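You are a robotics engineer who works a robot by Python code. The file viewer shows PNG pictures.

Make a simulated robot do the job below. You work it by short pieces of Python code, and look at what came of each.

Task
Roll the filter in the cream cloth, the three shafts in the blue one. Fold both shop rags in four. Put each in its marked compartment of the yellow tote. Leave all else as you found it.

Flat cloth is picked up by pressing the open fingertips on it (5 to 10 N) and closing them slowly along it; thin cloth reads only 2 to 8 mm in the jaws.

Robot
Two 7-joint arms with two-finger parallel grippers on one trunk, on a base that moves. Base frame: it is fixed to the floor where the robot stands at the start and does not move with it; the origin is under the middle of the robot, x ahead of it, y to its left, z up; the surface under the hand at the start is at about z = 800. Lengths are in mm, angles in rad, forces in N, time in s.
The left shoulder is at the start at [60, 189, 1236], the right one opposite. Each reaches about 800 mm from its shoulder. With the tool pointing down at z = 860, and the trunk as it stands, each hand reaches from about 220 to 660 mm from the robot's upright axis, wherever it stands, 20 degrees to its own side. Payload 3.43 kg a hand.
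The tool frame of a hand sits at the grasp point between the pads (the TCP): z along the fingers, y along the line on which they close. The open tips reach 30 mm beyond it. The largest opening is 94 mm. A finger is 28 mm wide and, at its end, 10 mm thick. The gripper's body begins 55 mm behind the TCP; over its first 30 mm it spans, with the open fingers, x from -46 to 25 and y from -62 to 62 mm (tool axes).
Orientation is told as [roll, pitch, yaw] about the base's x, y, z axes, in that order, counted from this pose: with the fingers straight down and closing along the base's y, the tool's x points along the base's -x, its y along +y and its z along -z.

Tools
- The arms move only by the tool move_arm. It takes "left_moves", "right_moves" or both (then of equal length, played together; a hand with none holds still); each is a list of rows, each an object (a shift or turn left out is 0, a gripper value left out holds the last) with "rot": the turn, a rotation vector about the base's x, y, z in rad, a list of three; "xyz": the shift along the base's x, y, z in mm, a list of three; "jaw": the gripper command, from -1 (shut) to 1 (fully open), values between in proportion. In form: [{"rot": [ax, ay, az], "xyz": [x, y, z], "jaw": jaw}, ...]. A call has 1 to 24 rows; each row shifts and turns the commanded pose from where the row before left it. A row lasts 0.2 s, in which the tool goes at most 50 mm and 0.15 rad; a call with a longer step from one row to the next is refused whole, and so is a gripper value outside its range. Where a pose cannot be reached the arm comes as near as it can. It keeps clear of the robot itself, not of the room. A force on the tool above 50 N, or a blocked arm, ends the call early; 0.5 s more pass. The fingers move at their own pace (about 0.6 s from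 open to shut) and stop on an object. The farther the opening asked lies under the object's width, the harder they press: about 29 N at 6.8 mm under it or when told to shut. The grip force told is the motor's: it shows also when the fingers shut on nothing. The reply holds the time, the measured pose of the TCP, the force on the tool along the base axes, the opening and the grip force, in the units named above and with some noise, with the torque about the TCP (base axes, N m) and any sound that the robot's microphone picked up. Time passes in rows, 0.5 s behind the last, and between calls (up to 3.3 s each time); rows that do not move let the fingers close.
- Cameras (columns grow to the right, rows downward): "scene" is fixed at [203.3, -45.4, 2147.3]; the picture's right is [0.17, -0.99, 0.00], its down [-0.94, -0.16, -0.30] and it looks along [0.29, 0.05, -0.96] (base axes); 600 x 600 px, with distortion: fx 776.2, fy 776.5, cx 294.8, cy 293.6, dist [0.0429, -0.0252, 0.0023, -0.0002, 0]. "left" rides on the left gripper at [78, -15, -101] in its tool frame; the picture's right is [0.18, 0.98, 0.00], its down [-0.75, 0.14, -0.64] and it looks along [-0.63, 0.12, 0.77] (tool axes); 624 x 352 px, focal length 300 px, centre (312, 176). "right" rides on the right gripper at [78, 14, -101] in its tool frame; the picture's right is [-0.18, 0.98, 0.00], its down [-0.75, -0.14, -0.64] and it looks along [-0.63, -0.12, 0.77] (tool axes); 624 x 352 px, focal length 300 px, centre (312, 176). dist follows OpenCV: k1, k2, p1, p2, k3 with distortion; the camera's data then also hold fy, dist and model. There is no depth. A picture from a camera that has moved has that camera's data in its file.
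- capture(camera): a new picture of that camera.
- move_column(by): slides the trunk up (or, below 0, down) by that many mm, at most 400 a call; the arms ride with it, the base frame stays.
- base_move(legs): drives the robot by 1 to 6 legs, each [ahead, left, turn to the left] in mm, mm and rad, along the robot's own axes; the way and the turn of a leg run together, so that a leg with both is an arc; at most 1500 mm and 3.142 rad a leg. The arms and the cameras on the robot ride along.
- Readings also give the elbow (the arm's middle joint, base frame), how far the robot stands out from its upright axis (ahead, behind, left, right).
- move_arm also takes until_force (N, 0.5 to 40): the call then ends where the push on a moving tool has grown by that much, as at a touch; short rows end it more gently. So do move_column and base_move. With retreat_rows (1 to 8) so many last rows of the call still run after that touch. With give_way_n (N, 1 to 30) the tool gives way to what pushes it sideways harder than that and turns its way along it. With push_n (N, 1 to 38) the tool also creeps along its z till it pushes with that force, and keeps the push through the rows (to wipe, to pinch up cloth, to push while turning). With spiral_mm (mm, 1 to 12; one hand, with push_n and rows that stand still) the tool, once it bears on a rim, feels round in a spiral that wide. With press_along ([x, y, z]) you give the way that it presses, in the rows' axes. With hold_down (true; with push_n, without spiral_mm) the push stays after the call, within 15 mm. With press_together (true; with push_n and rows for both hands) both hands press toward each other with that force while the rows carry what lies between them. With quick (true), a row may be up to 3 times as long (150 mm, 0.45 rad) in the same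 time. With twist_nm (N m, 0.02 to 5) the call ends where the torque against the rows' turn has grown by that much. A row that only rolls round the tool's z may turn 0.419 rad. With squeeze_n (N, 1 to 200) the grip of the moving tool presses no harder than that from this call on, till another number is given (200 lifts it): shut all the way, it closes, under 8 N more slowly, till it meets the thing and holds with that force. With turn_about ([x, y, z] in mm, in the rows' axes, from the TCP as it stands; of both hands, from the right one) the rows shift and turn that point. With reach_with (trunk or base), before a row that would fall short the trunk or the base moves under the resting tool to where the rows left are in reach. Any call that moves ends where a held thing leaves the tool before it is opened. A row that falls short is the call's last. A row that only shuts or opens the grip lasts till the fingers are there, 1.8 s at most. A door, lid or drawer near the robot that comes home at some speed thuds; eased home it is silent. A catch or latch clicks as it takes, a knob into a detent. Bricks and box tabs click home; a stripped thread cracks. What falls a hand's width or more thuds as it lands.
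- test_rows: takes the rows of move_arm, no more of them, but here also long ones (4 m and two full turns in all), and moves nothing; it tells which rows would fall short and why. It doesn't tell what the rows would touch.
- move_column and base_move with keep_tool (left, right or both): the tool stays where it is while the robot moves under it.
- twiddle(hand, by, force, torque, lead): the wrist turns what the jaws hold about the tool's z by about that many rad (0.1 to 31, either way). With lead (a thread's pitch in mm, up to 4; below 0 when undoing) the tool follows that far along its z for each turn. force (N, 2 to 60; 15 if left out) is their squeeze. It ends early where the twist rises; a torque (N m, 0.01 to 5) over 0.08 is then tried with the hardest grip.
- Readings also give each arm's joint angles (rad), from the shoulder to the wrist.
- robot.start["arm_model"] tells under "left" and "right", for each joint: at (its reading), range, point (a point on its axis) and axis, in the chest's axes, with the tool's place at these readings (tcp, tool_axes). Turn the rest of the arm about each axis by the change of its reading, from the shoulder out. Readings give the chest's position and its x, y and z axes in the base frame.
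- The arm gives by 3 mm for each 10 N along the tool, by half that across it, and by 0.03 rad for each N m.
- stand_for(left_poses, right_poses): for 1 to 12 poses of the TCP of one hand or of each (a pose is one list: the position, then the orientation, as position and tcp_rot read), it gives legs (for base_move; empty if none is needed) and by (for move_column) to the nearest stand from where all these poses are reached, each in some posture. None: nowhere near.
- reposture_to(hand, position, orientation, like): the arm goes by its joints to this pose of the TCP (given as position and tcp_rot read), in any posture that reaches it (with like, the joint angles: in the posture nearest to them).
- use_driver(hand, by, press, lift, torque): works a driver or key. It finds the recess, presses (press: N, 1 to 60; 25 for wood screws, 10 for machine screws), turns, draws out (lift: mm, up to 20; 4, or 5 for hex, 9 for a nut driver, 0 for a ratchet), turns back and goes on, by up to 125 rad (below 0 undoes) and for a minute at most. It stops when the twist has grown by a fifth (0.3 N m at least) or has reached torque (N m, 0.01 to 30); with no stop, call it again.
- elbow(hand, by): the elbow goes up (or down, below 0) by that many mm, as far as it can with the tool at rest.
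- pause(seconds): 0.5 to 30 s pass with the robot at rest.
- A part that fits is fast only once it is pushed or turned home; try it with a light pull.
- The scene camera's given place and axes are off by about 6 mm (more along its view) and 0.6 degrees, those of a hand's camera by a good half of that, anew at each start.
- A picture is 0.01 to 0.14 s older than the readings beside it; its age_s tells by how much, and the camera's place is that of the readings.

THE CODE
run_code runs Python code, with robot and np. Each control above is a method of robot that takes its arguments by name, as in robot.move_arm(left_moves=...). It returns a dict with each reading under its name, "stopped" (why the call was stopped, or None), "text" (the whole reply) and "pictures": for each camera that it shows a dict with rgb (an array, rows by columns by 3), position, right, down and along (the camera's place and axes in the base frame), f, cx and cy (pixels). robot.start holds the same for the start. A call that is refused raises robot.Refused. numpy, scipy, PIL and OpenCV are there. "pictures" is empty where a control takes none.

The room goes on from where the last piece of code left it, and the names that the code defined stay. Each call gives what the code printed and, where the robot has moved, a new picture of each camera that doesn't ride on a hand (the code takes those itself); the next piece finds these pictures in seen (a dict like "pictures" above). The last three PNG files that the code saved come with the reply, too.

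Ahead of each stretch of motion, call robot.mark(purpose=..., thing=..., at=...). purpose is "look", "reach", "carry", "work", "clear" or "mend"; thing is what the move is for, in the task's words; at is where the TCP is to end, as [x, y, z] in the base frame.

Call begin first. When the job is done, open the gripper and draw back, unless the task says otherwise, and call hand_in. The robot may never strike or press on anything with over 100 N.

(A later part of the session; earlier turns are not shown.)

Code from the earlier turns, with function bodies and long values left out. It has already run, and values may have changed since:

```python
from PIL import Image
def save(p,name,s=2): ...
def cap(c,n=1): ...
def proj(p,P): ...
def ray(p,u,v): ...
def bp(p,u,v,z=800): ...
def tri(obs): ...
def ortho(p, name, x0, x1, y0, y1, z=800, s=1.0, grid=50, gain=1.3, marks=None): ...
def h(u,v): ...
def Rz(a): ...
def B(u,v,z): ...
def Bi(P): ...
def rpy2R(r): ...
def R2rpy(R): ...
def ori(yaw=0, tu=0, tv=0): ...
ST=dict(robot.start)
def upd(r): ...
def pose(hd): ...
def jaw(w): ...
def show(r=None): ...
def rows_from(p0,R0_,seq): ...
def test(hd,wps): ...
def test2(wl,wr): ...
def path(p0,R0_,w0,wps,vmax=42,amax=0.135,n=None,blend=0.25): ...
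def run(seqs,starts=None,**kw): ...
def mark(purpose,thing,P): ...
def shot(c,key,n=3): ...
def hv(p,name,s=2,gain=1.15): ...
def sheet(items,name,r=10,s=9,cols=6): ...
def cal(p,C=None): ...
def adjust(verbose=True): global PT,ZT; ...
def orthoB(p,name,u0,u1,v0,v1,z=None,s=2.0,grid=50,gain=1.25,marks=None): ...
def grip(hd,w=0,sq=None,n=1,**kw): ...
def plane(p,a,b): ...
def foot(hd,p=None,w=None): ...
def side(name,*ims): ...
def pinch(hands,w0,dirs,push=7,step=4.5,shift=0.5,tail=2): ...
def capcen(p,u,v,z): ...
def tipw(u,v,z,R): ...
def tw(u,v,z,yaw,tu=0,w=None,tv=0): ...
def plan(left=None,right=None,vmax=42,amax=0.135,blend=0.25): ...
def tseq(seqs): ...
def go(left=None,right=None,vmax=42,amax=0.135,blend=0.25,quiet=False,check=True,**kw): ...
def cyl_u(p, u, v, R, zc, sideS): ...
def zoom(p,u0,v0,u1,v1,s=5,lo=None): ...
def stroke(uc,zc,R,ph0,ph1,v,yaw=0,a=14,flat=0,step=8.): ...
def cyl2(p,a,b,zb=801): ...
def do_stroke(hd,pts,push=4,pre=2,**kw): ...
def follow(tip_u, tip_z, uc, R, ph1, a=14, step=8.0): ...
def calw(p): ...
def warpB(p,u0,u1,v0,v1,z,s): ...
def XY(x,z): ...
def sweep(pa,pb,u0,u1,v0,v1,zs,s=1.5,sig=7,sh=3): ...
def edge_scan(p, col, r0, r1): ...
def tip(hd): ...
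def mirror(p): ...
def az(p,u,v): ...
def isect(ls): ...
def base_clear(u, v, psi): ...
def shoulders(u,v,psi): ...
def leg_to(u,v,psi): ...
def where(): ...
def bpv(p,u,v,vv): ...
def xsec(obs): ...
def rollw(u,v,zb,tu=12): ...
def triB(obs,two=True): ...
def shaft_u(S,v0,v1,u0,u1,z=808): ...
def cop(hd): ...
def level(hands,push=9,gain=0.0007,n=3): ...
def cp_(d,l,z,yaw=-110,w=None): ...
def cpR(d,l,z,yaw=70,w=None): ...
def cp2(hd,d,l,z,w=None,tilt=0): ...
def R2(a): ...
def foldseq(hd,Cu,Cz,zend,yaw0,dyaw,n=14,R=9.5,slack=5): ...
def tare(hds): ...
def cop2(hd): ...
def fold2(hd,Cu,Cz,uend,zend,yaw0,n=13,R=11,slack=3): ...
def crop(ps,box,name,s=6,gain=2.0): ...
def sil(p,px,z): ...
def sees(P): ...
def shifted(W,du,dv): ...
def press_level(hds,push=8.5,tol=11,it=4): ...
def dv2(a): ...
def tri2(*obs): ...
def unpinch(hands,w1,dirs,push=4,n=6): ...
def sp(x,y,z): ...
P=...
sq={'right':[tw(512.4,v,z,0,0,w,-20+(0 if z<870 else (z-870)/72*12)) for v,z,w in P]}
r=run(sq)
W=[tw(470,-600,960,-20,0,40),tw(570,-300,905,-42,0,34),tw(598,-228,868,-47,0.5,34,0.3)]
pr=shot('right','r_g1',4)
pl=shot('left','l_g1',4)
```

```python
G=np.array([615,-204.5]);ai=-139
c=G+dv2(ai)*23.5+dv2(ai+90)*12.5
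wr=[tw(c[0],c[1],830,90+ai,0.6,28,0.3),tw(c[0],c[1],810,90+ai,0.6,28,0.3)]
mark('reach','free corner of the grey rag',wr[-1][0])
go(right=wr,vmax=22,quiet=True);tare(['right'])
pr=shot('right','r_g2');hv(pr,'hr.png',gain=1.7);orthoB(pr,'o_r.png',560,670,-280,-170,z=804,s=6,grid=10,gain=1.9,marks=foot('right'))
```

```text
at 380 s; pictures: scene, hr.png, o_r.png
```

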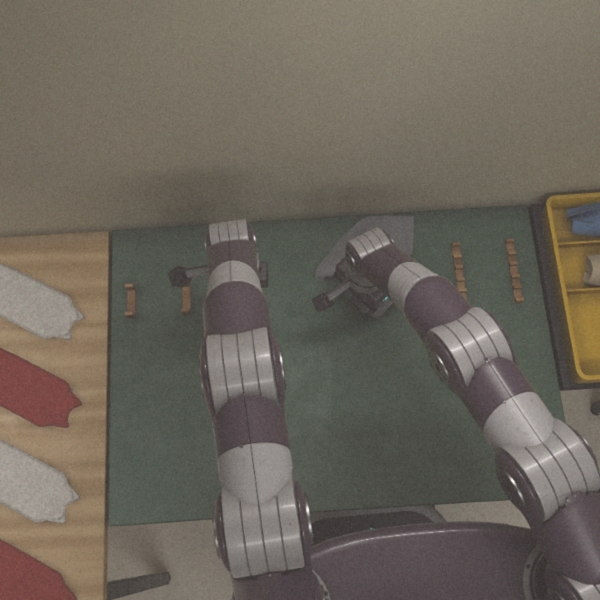

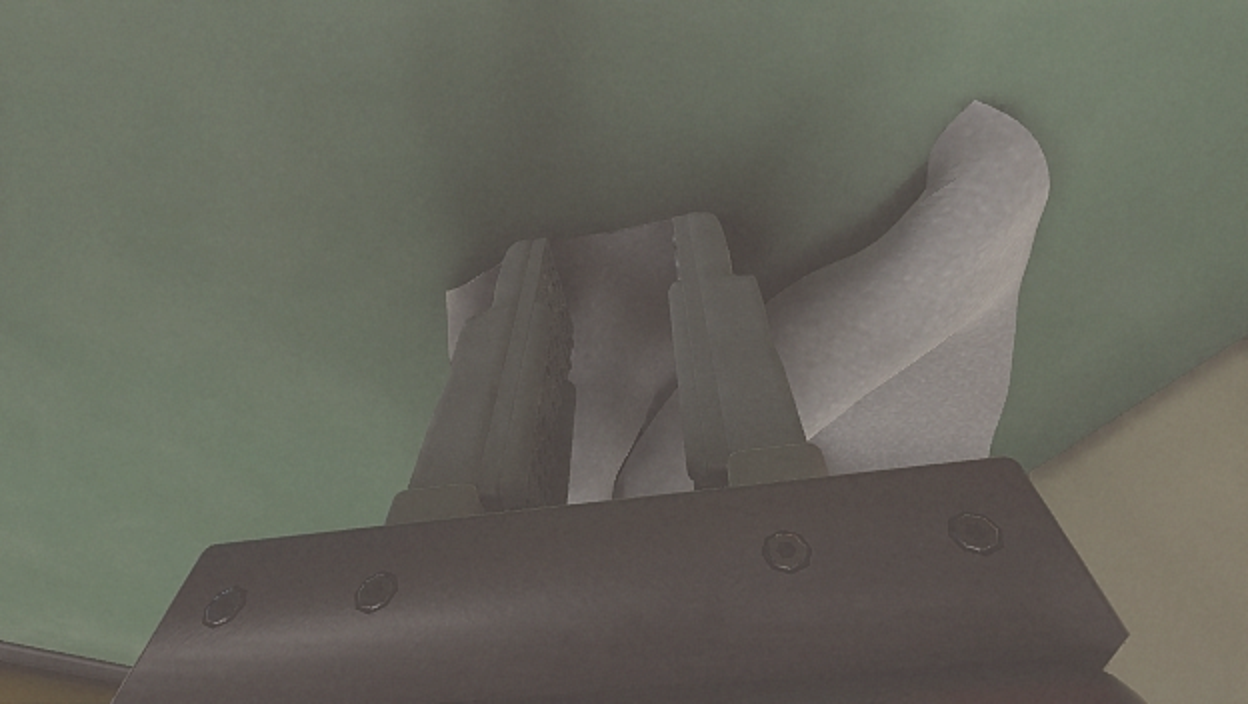

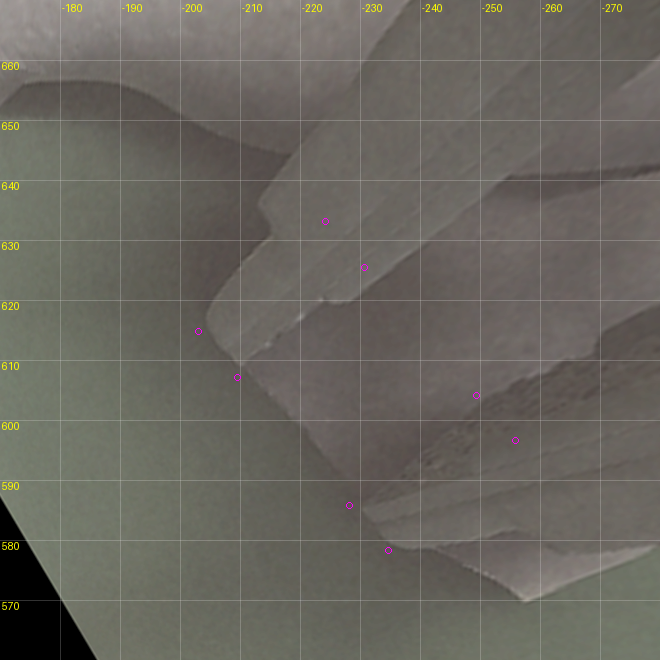

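```python
upd(robot.move_arm(right_moves=[{'xyz':[0,0,-4.5]}]))
ok=press_level(['right'])
if ok:
    mark('work','pinch the free corner of the grey rag',pose('right')[0]+B(*dv2(ai),0)*12)
    pinch(['right'],28,{'right':B(*dv2(ai),0)},push=8.5)
pr=shot('right','r_g3');hv(pr,'hr.png',gain=1.7);print(tip('right'))
```

```text
cop {'right': (-7.8, -26.9, 7.7)} [[605.9, -229.2, 803.4]]
  cop {'right': (-15.8, -2.3, 7.8)} [[606.1, -229.1, 803.3]]
t 384.8 stopped None
  left uvz [588.9 -22.9 933.5] rpy [ -0.2  -0.1 -94.8] F [-0.4 -0.  -0.1] w 60.6 g 0.1
  right uvz [ 598.  -236.6  833.3] rpy [  0.   -0.2 -49. ] F [1.6 1.1 8.5] w 2.1 g 13.9
  > right joints allow a turn about the tool's z of: [1.745, -4.189]
[ 598.05261066 -236.66576924  803.30024   ]
at 385 s; pictures: scene, hr.png
```

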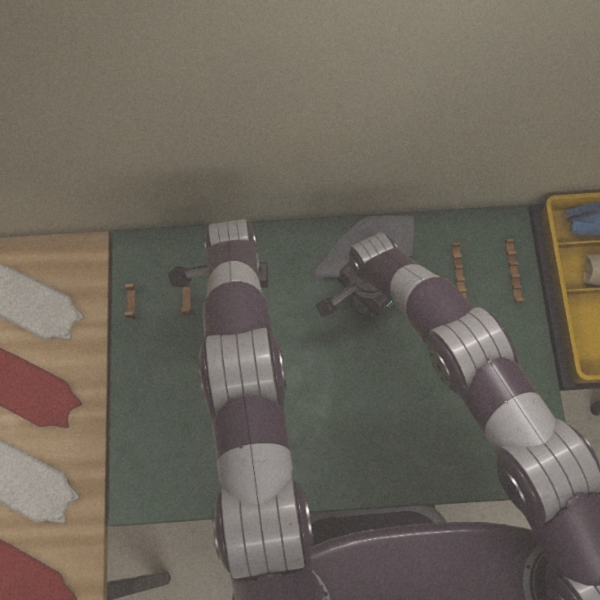

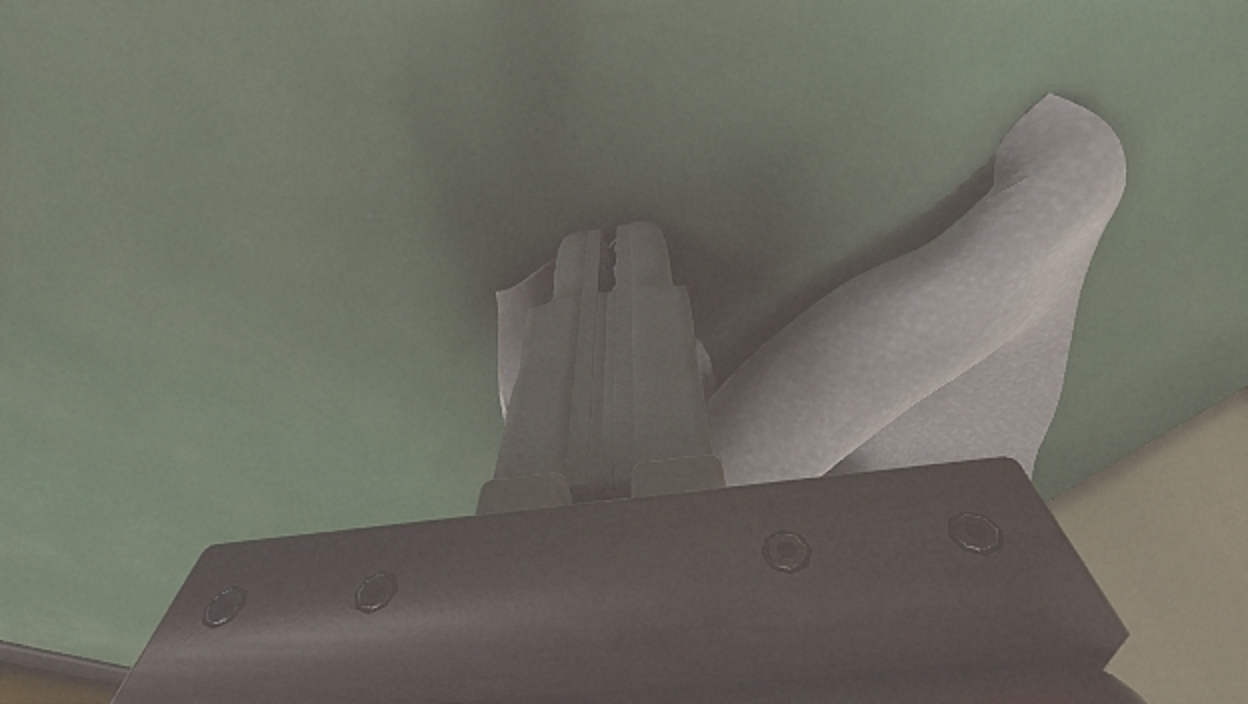

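```python
wr=[tw(592,-240,822,-42),tw(560,-258,835,-10),tw(530,-290,832,25),tw(512,-325,824,55)]
wl=[tw(625,-115,880,-110,3,40)]
mark('work','draw out the edge of the grey rag',wr[-1][0])
go(left=wl,right=wr,vmax=20)
pr=shot('right','r_g4',3);pl=shot('left','l_g4',4);hv(pl,'hl.png',gain=1.5);print(tip('right'),tip('left'))
ps=shot('scene','s_g4',10);orthoB(ps,'o_grey.png',480,780,-400,-110,z=804,s=3.6,grid=20,gain=1.7)
orthoB(pl,'o_l.png',540,760,-300,-100,z=799,s=4.5,grid=10,gain=1.6)
```

```text
t 388.8 stopped None
  left uvz [ 623.5 -115.8  910.4] rpy [   3.     1.  -110.2] F [-0.5  0.  -0.3] w 39.0 g 0.1
  right uvz [ 510.7 -326.   849.5] rpy [-0.1  0.5 54.8] F [ 0.8 -0.1  0.5] w 1.8 g 13.6
  > left joints allow a turn about the tool's z of: [1.047, -4.712]
  > right joints allow a turn about the tool's z of: [3.665, -2.269]
[ 510.56786866 -326.27820103  819.50127499] [ 625.10606678 -115.85159779  880.4448799 ]
at 389 s; pictures: scene, hl.png, o_grey.png, o_l.png
```

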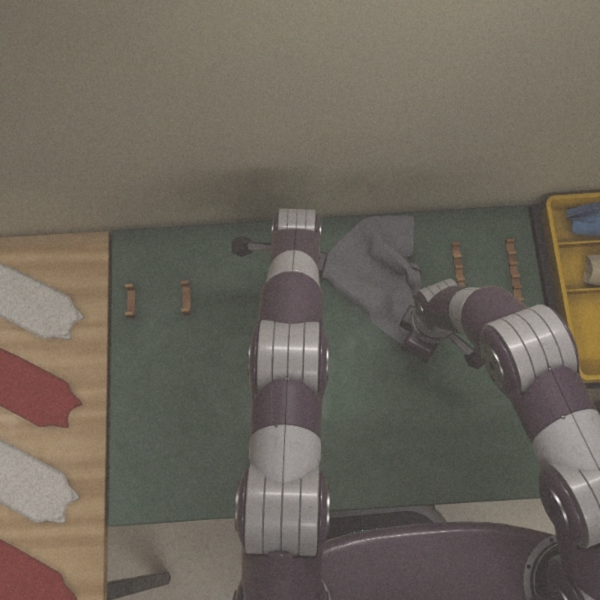

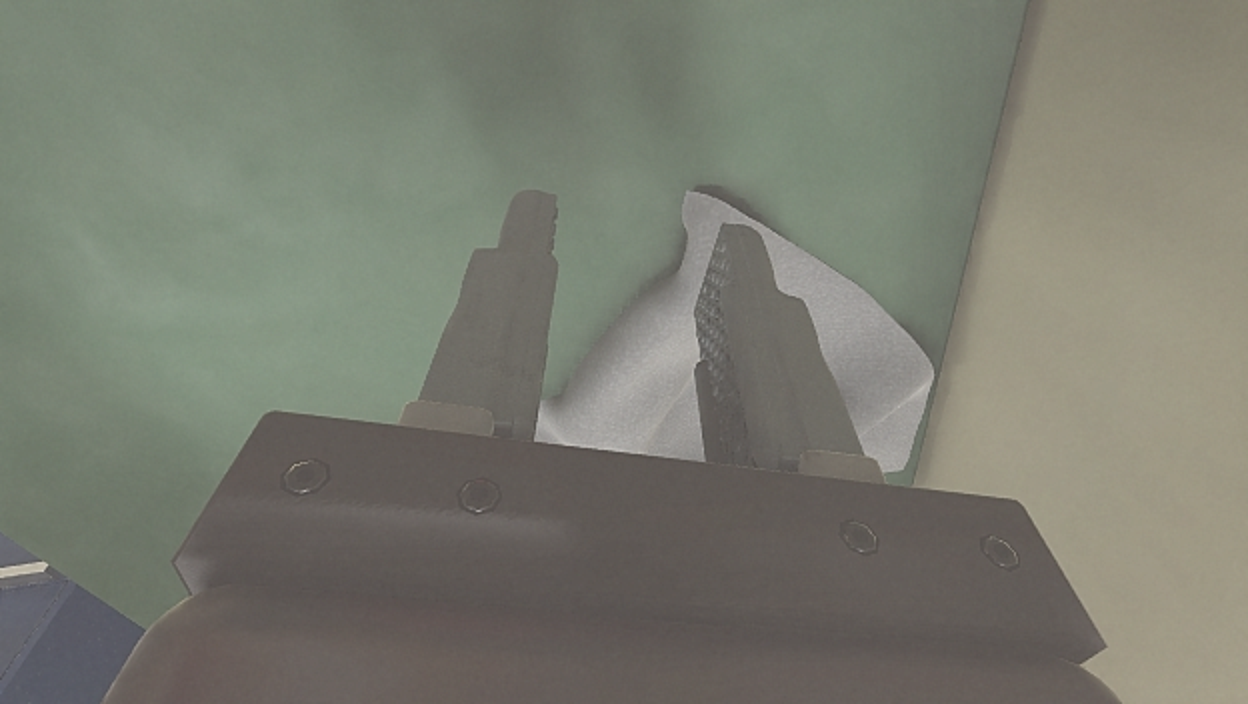

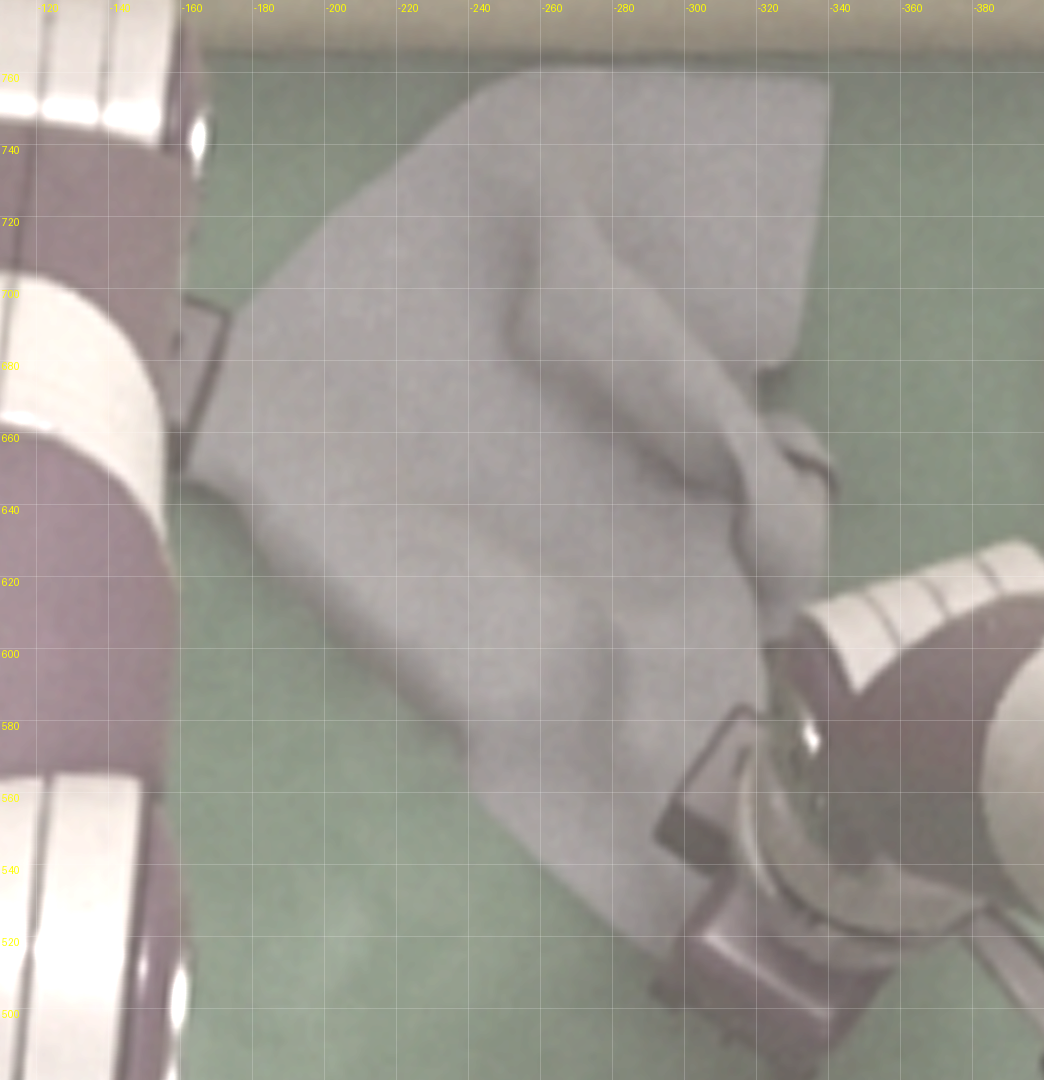

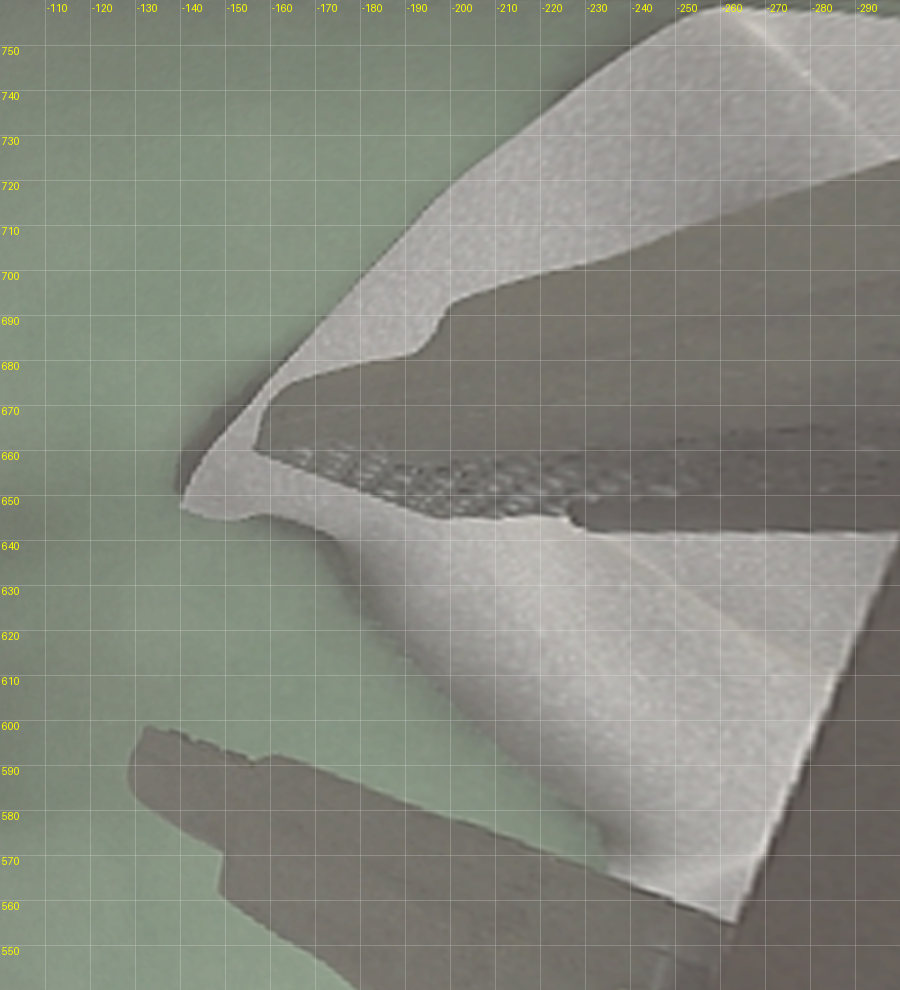

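```python
wr=[tw(480,-318,821,48),tw(450,-314,820,44)]
mark('work','draw out the edge of the grey rag',wr[-1][0])
go(right=wr,vmax=18)
pl=shot('left','l_g5',4);hv(pl,'hl.png',gain=1.5);print(tip('right'),tip('left'))
ps=shot('scene','s_g5',10);orthoB(ps,'o_grey.png',430,780,-400,-110,z=804,s=3.2,grid=20,gain=1.7)
orthoB(pl,'o_l.png',540,760,-300,-100,z=799,s=4.5,grid=10,gain=1.6)
```

```text
t 390.2 stopped None
  left uvz [ 623.5 -115.8  910.3] rpy [   3.     1.  -110.2] F [-0.6 -0.1 -0.1] w 39.0 g 0.1
  right uvz [ 449.  -313.4  850.2] rpy [ 0.  -0.5 44. ] F [ 0.3 -0.4  0. ] w 1.8 g 13.6
  > right joints allow a turn about the tool's z of: [3.316, -2.443]
[ 449.20530387 -313.24755204  820.20121499] [ 625.10606678 -115.85159779  880.3448799 ]
at 390 s; pictures: scene, hl.png, o_grey.png, o_l.png
```

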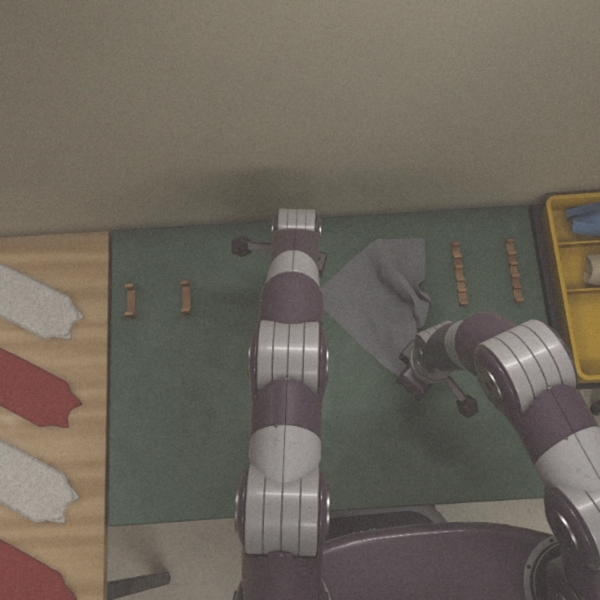

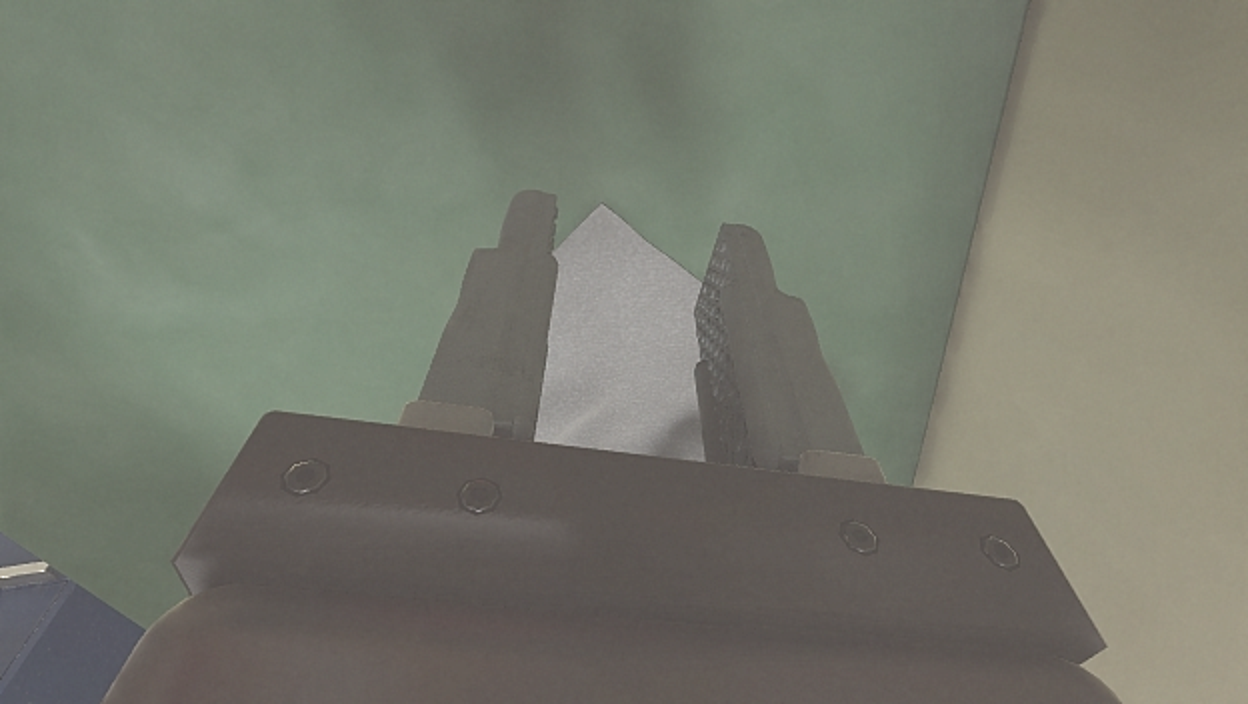

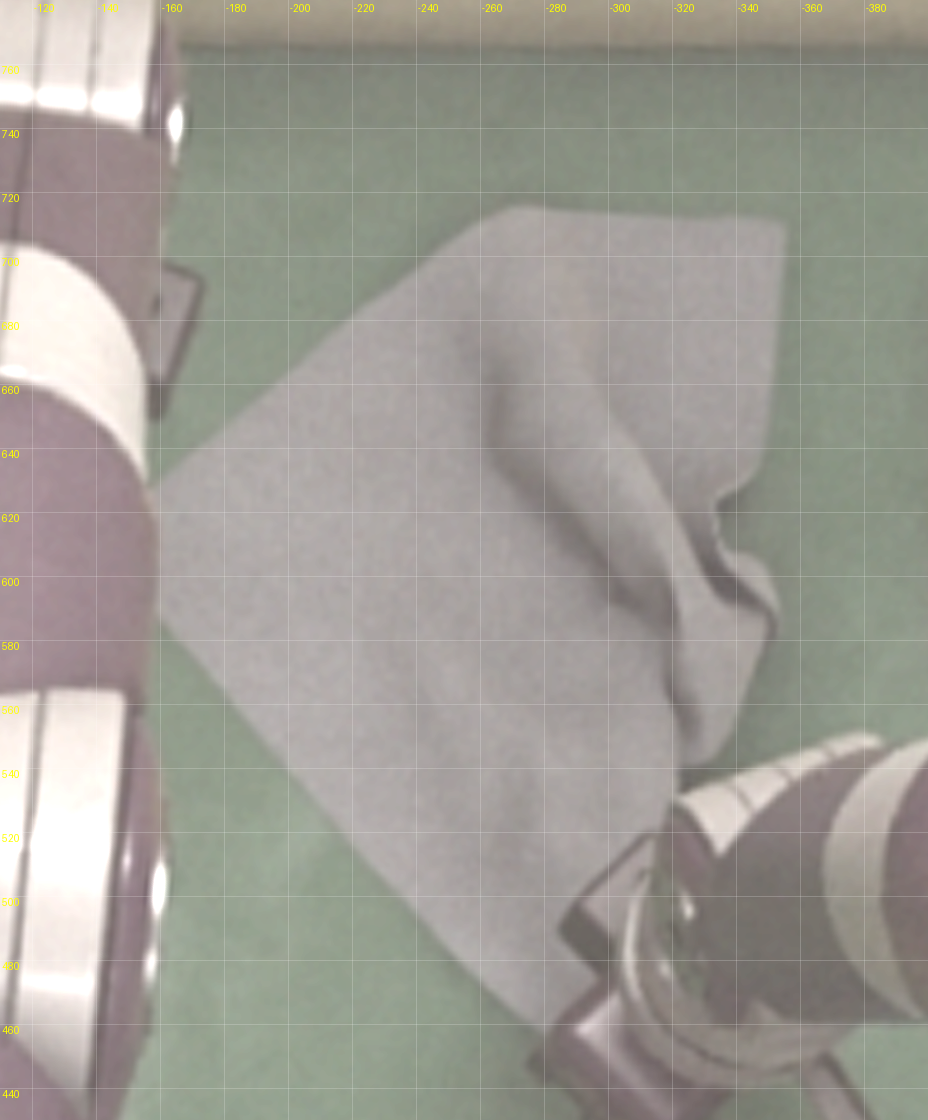

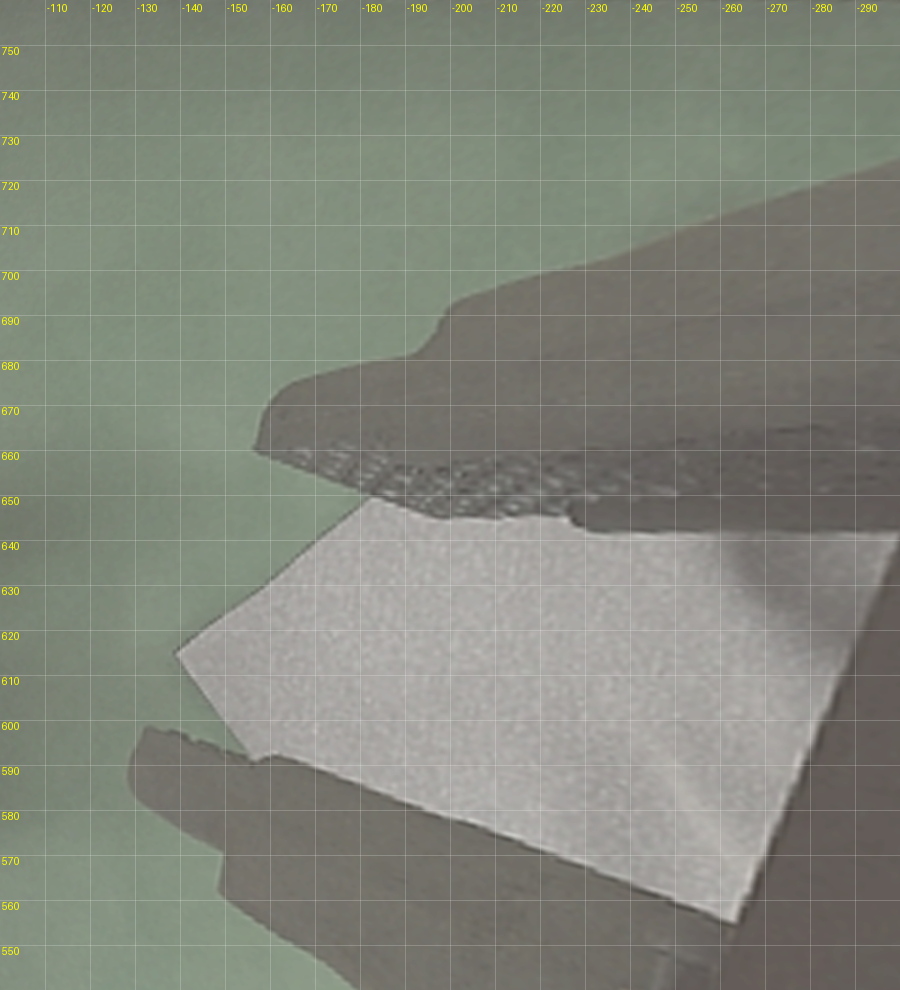

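```python
A=np.array([615,-139.]);ai=-53
c=A+dv2(ai)*23.5+dv2(ai-90)*11.5
wl=[tw(c[0]+1,c[1]+8,838,-90+ai+3,0,28),tw(c[0],c[1],813,-90+ai,-0.4,28),tw(c[0],c[1],804.5,-90+ai,-0.4,28)]
mark('reach','second corner of the grey rag',wl[-1][0])
go(left=wl,vmax=22,quiet=True);tare(['left'])
pl=shot('left','l_g6');orthoB(pl,'o_l.png',570,670,-210,-110,z=799,s=6,grid=10,gain=1.6,marks=foot('left'));print(tip('left'))
```

```text
[ 619.99686787 -164.49541713  804.30127499]
at 392 s; pictures: scene, o_l.png
```

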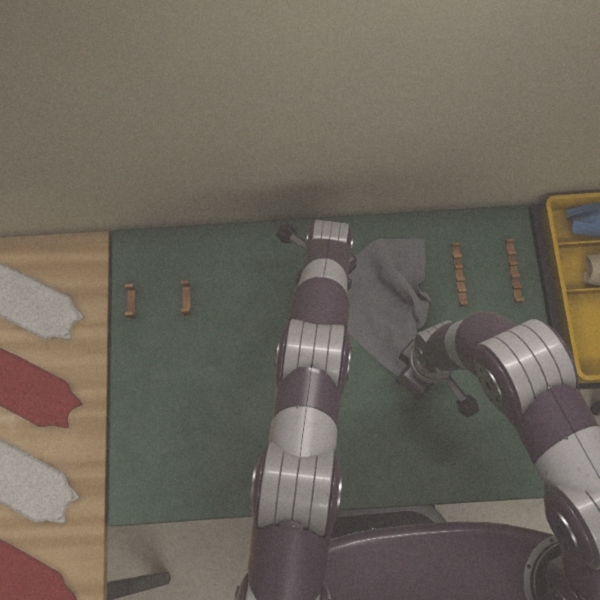

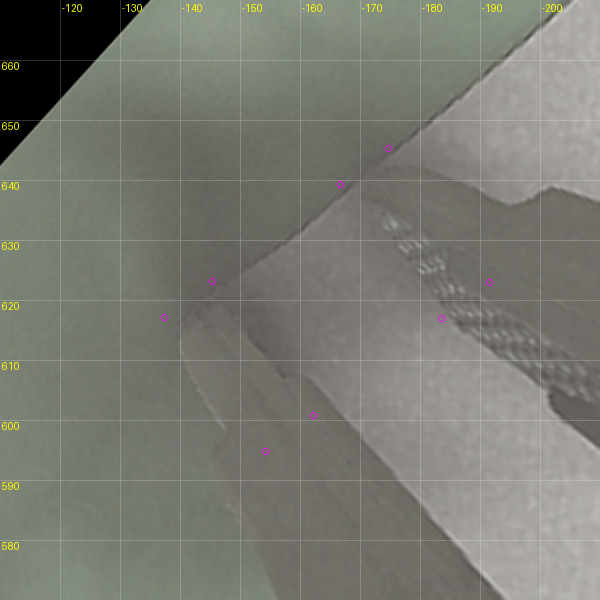

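```python
upd(robot.move_arm(left_moves=[{'xyz':[0,0,-5]}]))
ok=press_level(['left'])
if ok:
    mark('work','pinch the second corner of the grey rag',pose('left')[0]+B(*dv2(ai),0)*12)
    pinch(['left'],28,{'left':B(*dv2(ai),0)},push=8.5)
pl=shot('left','l_g7');hv(pl,'hl.png',gain=1.5);tl,tr=tip('left'),tip('right');print(tl,tr,np.linalg.norm(tl[:2]-(tr[:2]-[9.5,-5])))
```

```text
cop {'left': (-1.9, -4.3, 9.9)} [[620.2, -164.2, 796.9]]
t 395.5 stopped None
  left uvz [ 628.1 -174.5  827. ] rpy [  -0.4    0.  -142.9] F [-1.4  1.8  8.7] w 0.0 g 1.9
  right uvz [ 448.8 -313.5  850.4] rpy [ 0.1 -0.5 44. ] F [ 0.6 -0.4  0.1] w 1.8 g 13.4
  > left joints allow a turn about the tool's z of: [0.698, -5.236]
[ 628.01564234 -174.32191745  797.000735  ] [ 448.94564886 -313.25494864  820.40127499] 231.29353489672957
at 396 s; pictures: scene, hl.png
```

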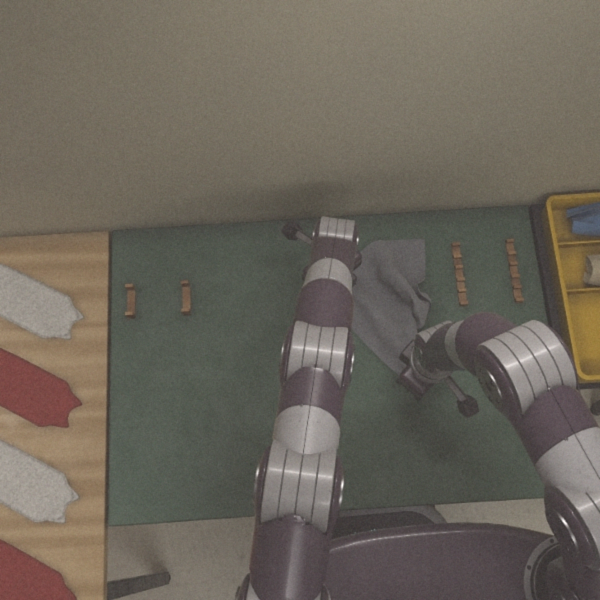

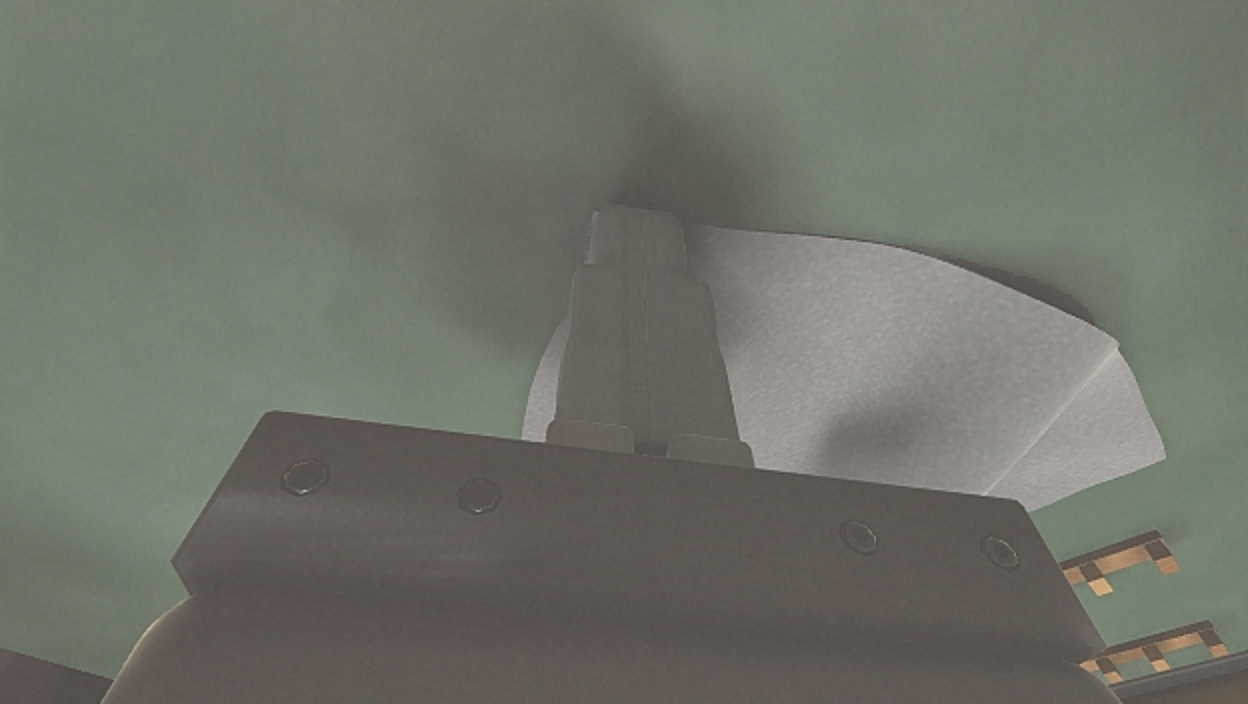

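```python
t=tip('left');ai=-50;d=dv2(ai)
c=t[:2]+d*13.5+dv2(ai-90)*1.5
mark('mend','second corner of the grey rag',tw(c[0],c[1],798,-90+ai)[0])
def tl_(a): return dict(tu=-0.4-a*d[0],tv=-a*d[1])
sq={'left':[tw(*(t[:2]+d*1),804,-142,w=6,**tl_(0.1)),tw(*(t[:2]+d*8),805.5,-141,w=20,**tl_(0.3)),tw(*c,805.5,-140,w=31,**tl_(0.3)),tw(*c,805,-140,w=31,**tl_(0.3))]}
r=run(sq);print(tip('left'),ST['left_force'],ST['left_width']);tare(['left'])
pl=shot('left','l_g8');orthoB(pl,'o_l.png',590,690,-230,-130,z=799,s=6,grid=10,gain=1.6,marks=foot('left'));hv(pl,'hl.png',gain=1.5)
```

```text
[ 635.40488114 -185.48676646  800.70253495] [-0.5, 0.2, -0.2] 30.9
at 397 s; pictures: scene, o_l.png, hl.png
```

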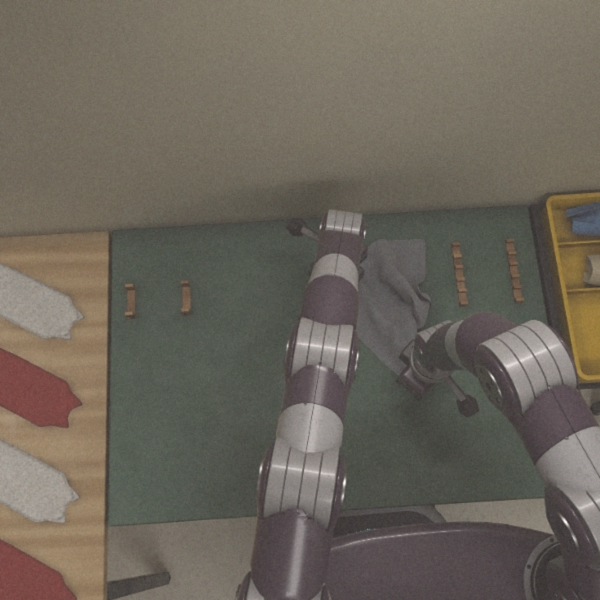

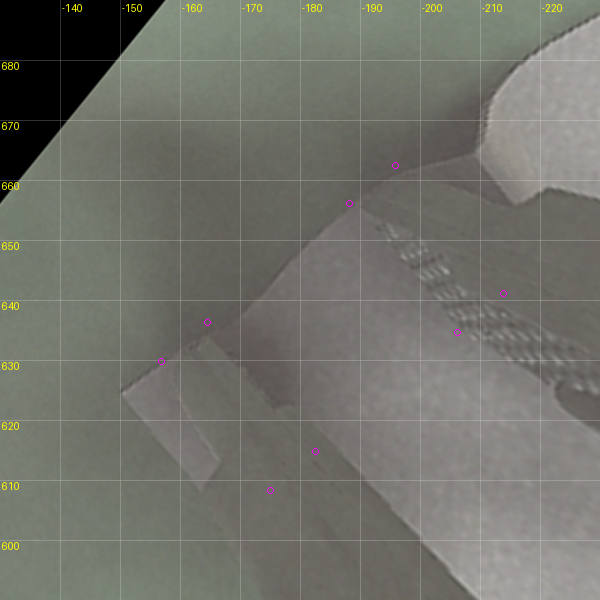

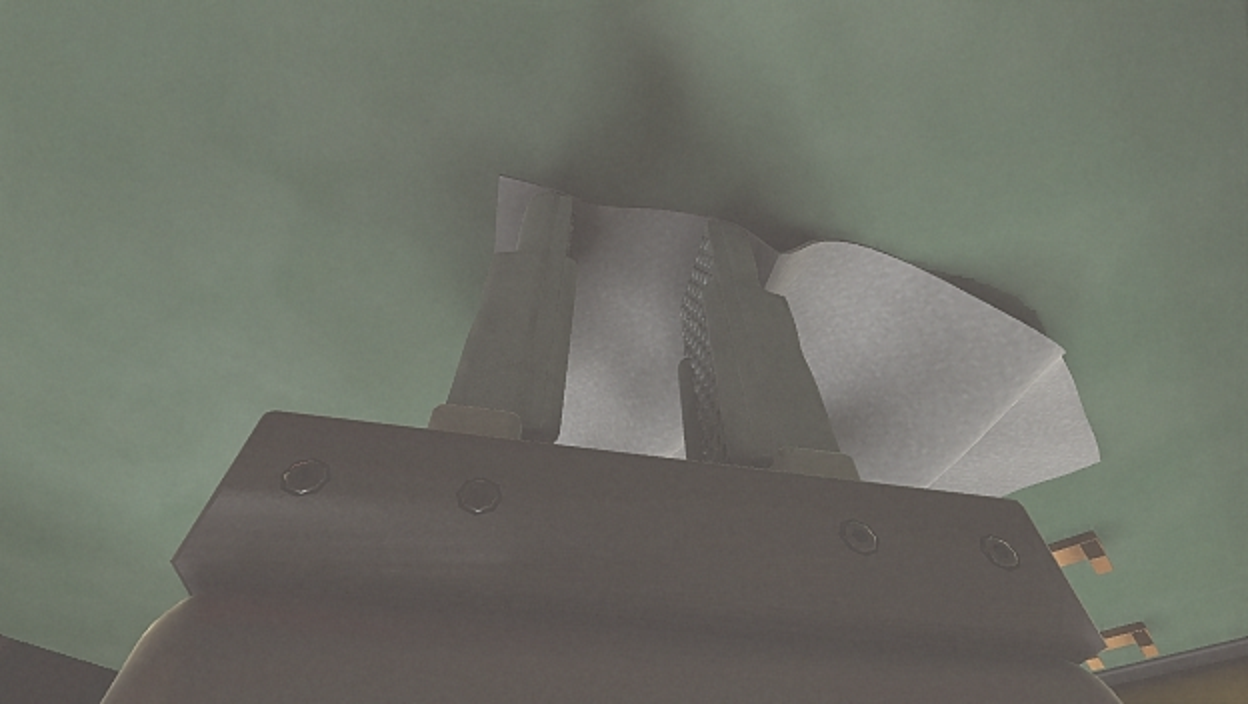

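```python
sh=B(*(-d*7.5+dv2(ai-90)*1.0),0)
upd(robot.move_arm(left_moves=[{'xyz':[float(sh[0]),float(sh[1]),0]},{'xyz':[0,0,-2.5]}]))
ok=press_level(['left'],push=9.5,tol=12)
x,y,f=cop2('left')
if ok and y>-3:
    mark('work','pinch the second corner of the grey rag',pose('left')[0]+B(*d,0)*12)
    pinch(['left'],31,{'left':B(*d,0)},push=9.5)
pl=shot('left','l_g9');hv(pl,'hl.png',gain=1.5);tl,tr=tip('left'),tip('right');print(tl,tr,np.linalg.norm(tl[:2]-(tr[:2]-[9.5,-5])))
```

```text
cop {'left': (1.9, -1.6, 11.8)} [[630.1, -179.9, 797.0]]
t 401.2 stopped None
  left uvz [ 639.5 -190.8  827. ] rpy [  -0.6   -0.3 -140. ] F [-1.4  1.8 10.5] w 2.6 g 10.9
  right uvz [ 448.9 -313.6  850.4] rpy [ 0.1 -0.5 44.1] F [ 0.6 -0.6  0.3] w 1.8 g 13.6
  > left joints allow a turn about the tool's z of: [0.698, -5.061]
[ 639.15831481 -190.63640781  797.00187497] [ 449.01941567 -313.37531328  820.40127499] 231.77174096291995
at 401 s; pictures: scene, hl.png
```

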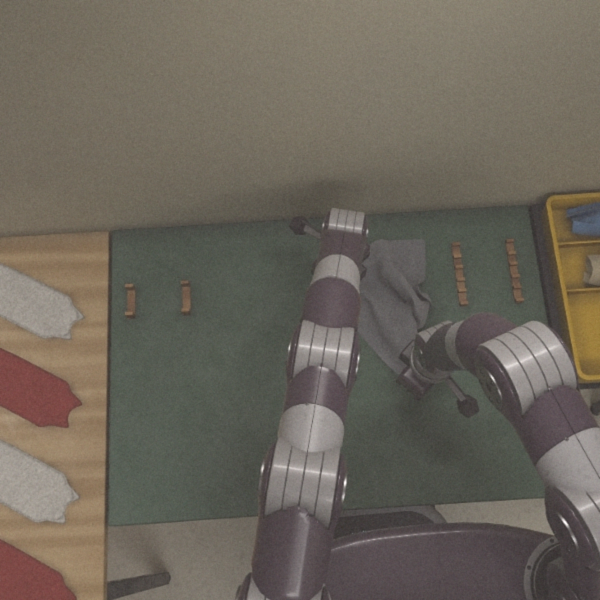

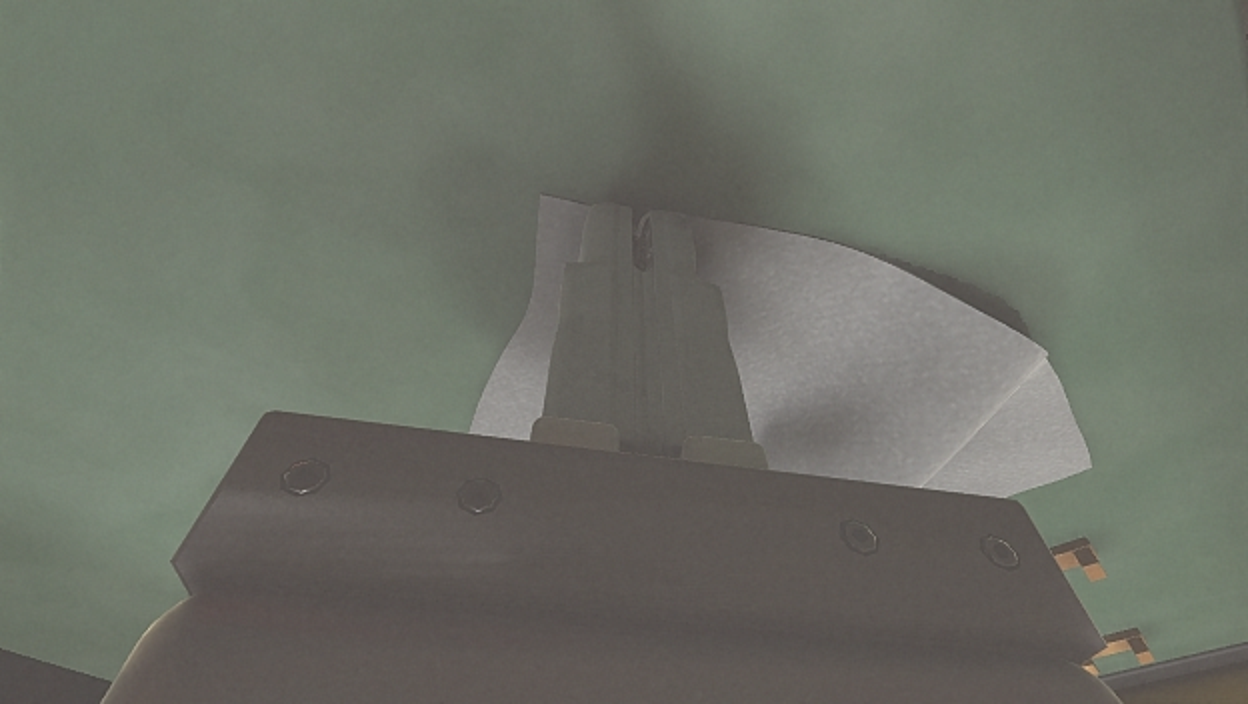

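```python
wl=[tw(630,-188,825,-138),tw(587,-167,880,-122),tw(508,-146,962,-102),tw(430,-138,1045,-91),tw(400,-137,1068,-90)]
wr=[tw(450,-315,840,46),tw(441,-334,892,57),tw(425,-355,978,77),tw(412,-366,1062,88),tw(409.5,-367,1085,90)]
mark('work','lift and spread the grey rag',wl[-1][0])
go(left=wl,right=wr,vmax=34)
ps=shot('scene','s_g10',4);pl=shot('left','l_g10',2);pr=shot('right','r_g10',2)
Image.fromarray(np.clip(ps['rgb'][330:440,290:490]*1.6,0,255).astype(np.uint8)).resize((1400,770),Image.BICUBIC).save('sc.png')
crop([pl,pr],(260,0,360,140),'cr.png',6,1.6);print(tip('left'),tip('right'))
```

```text
t 404.2 stopped None
  left uvz [ 399.3 -136.3 1093.2] rpy [  0.1  -0.1 -90.1] F [-0.1 -0.1 -0.3] w 2.6 g 11.4
  right uvz [ 410.4 -367.3 1114.4] rpy [ 0.3  0.4 89.7] F [ 0.1 -0.8  0.4] w 1.8 g 12.9
  > left joints allow a turn about the tool's z of: [1.571, -4.189]
  > right joints allow a turn about the tool's z of: [4.189, -1.571]
[ 399.40391212 -136.35509877 1063.200075  ] [ 410.26423272 -367.54536562 1084.40110999]
at 405 s; pictures: scene, sc.png, cr.png
```

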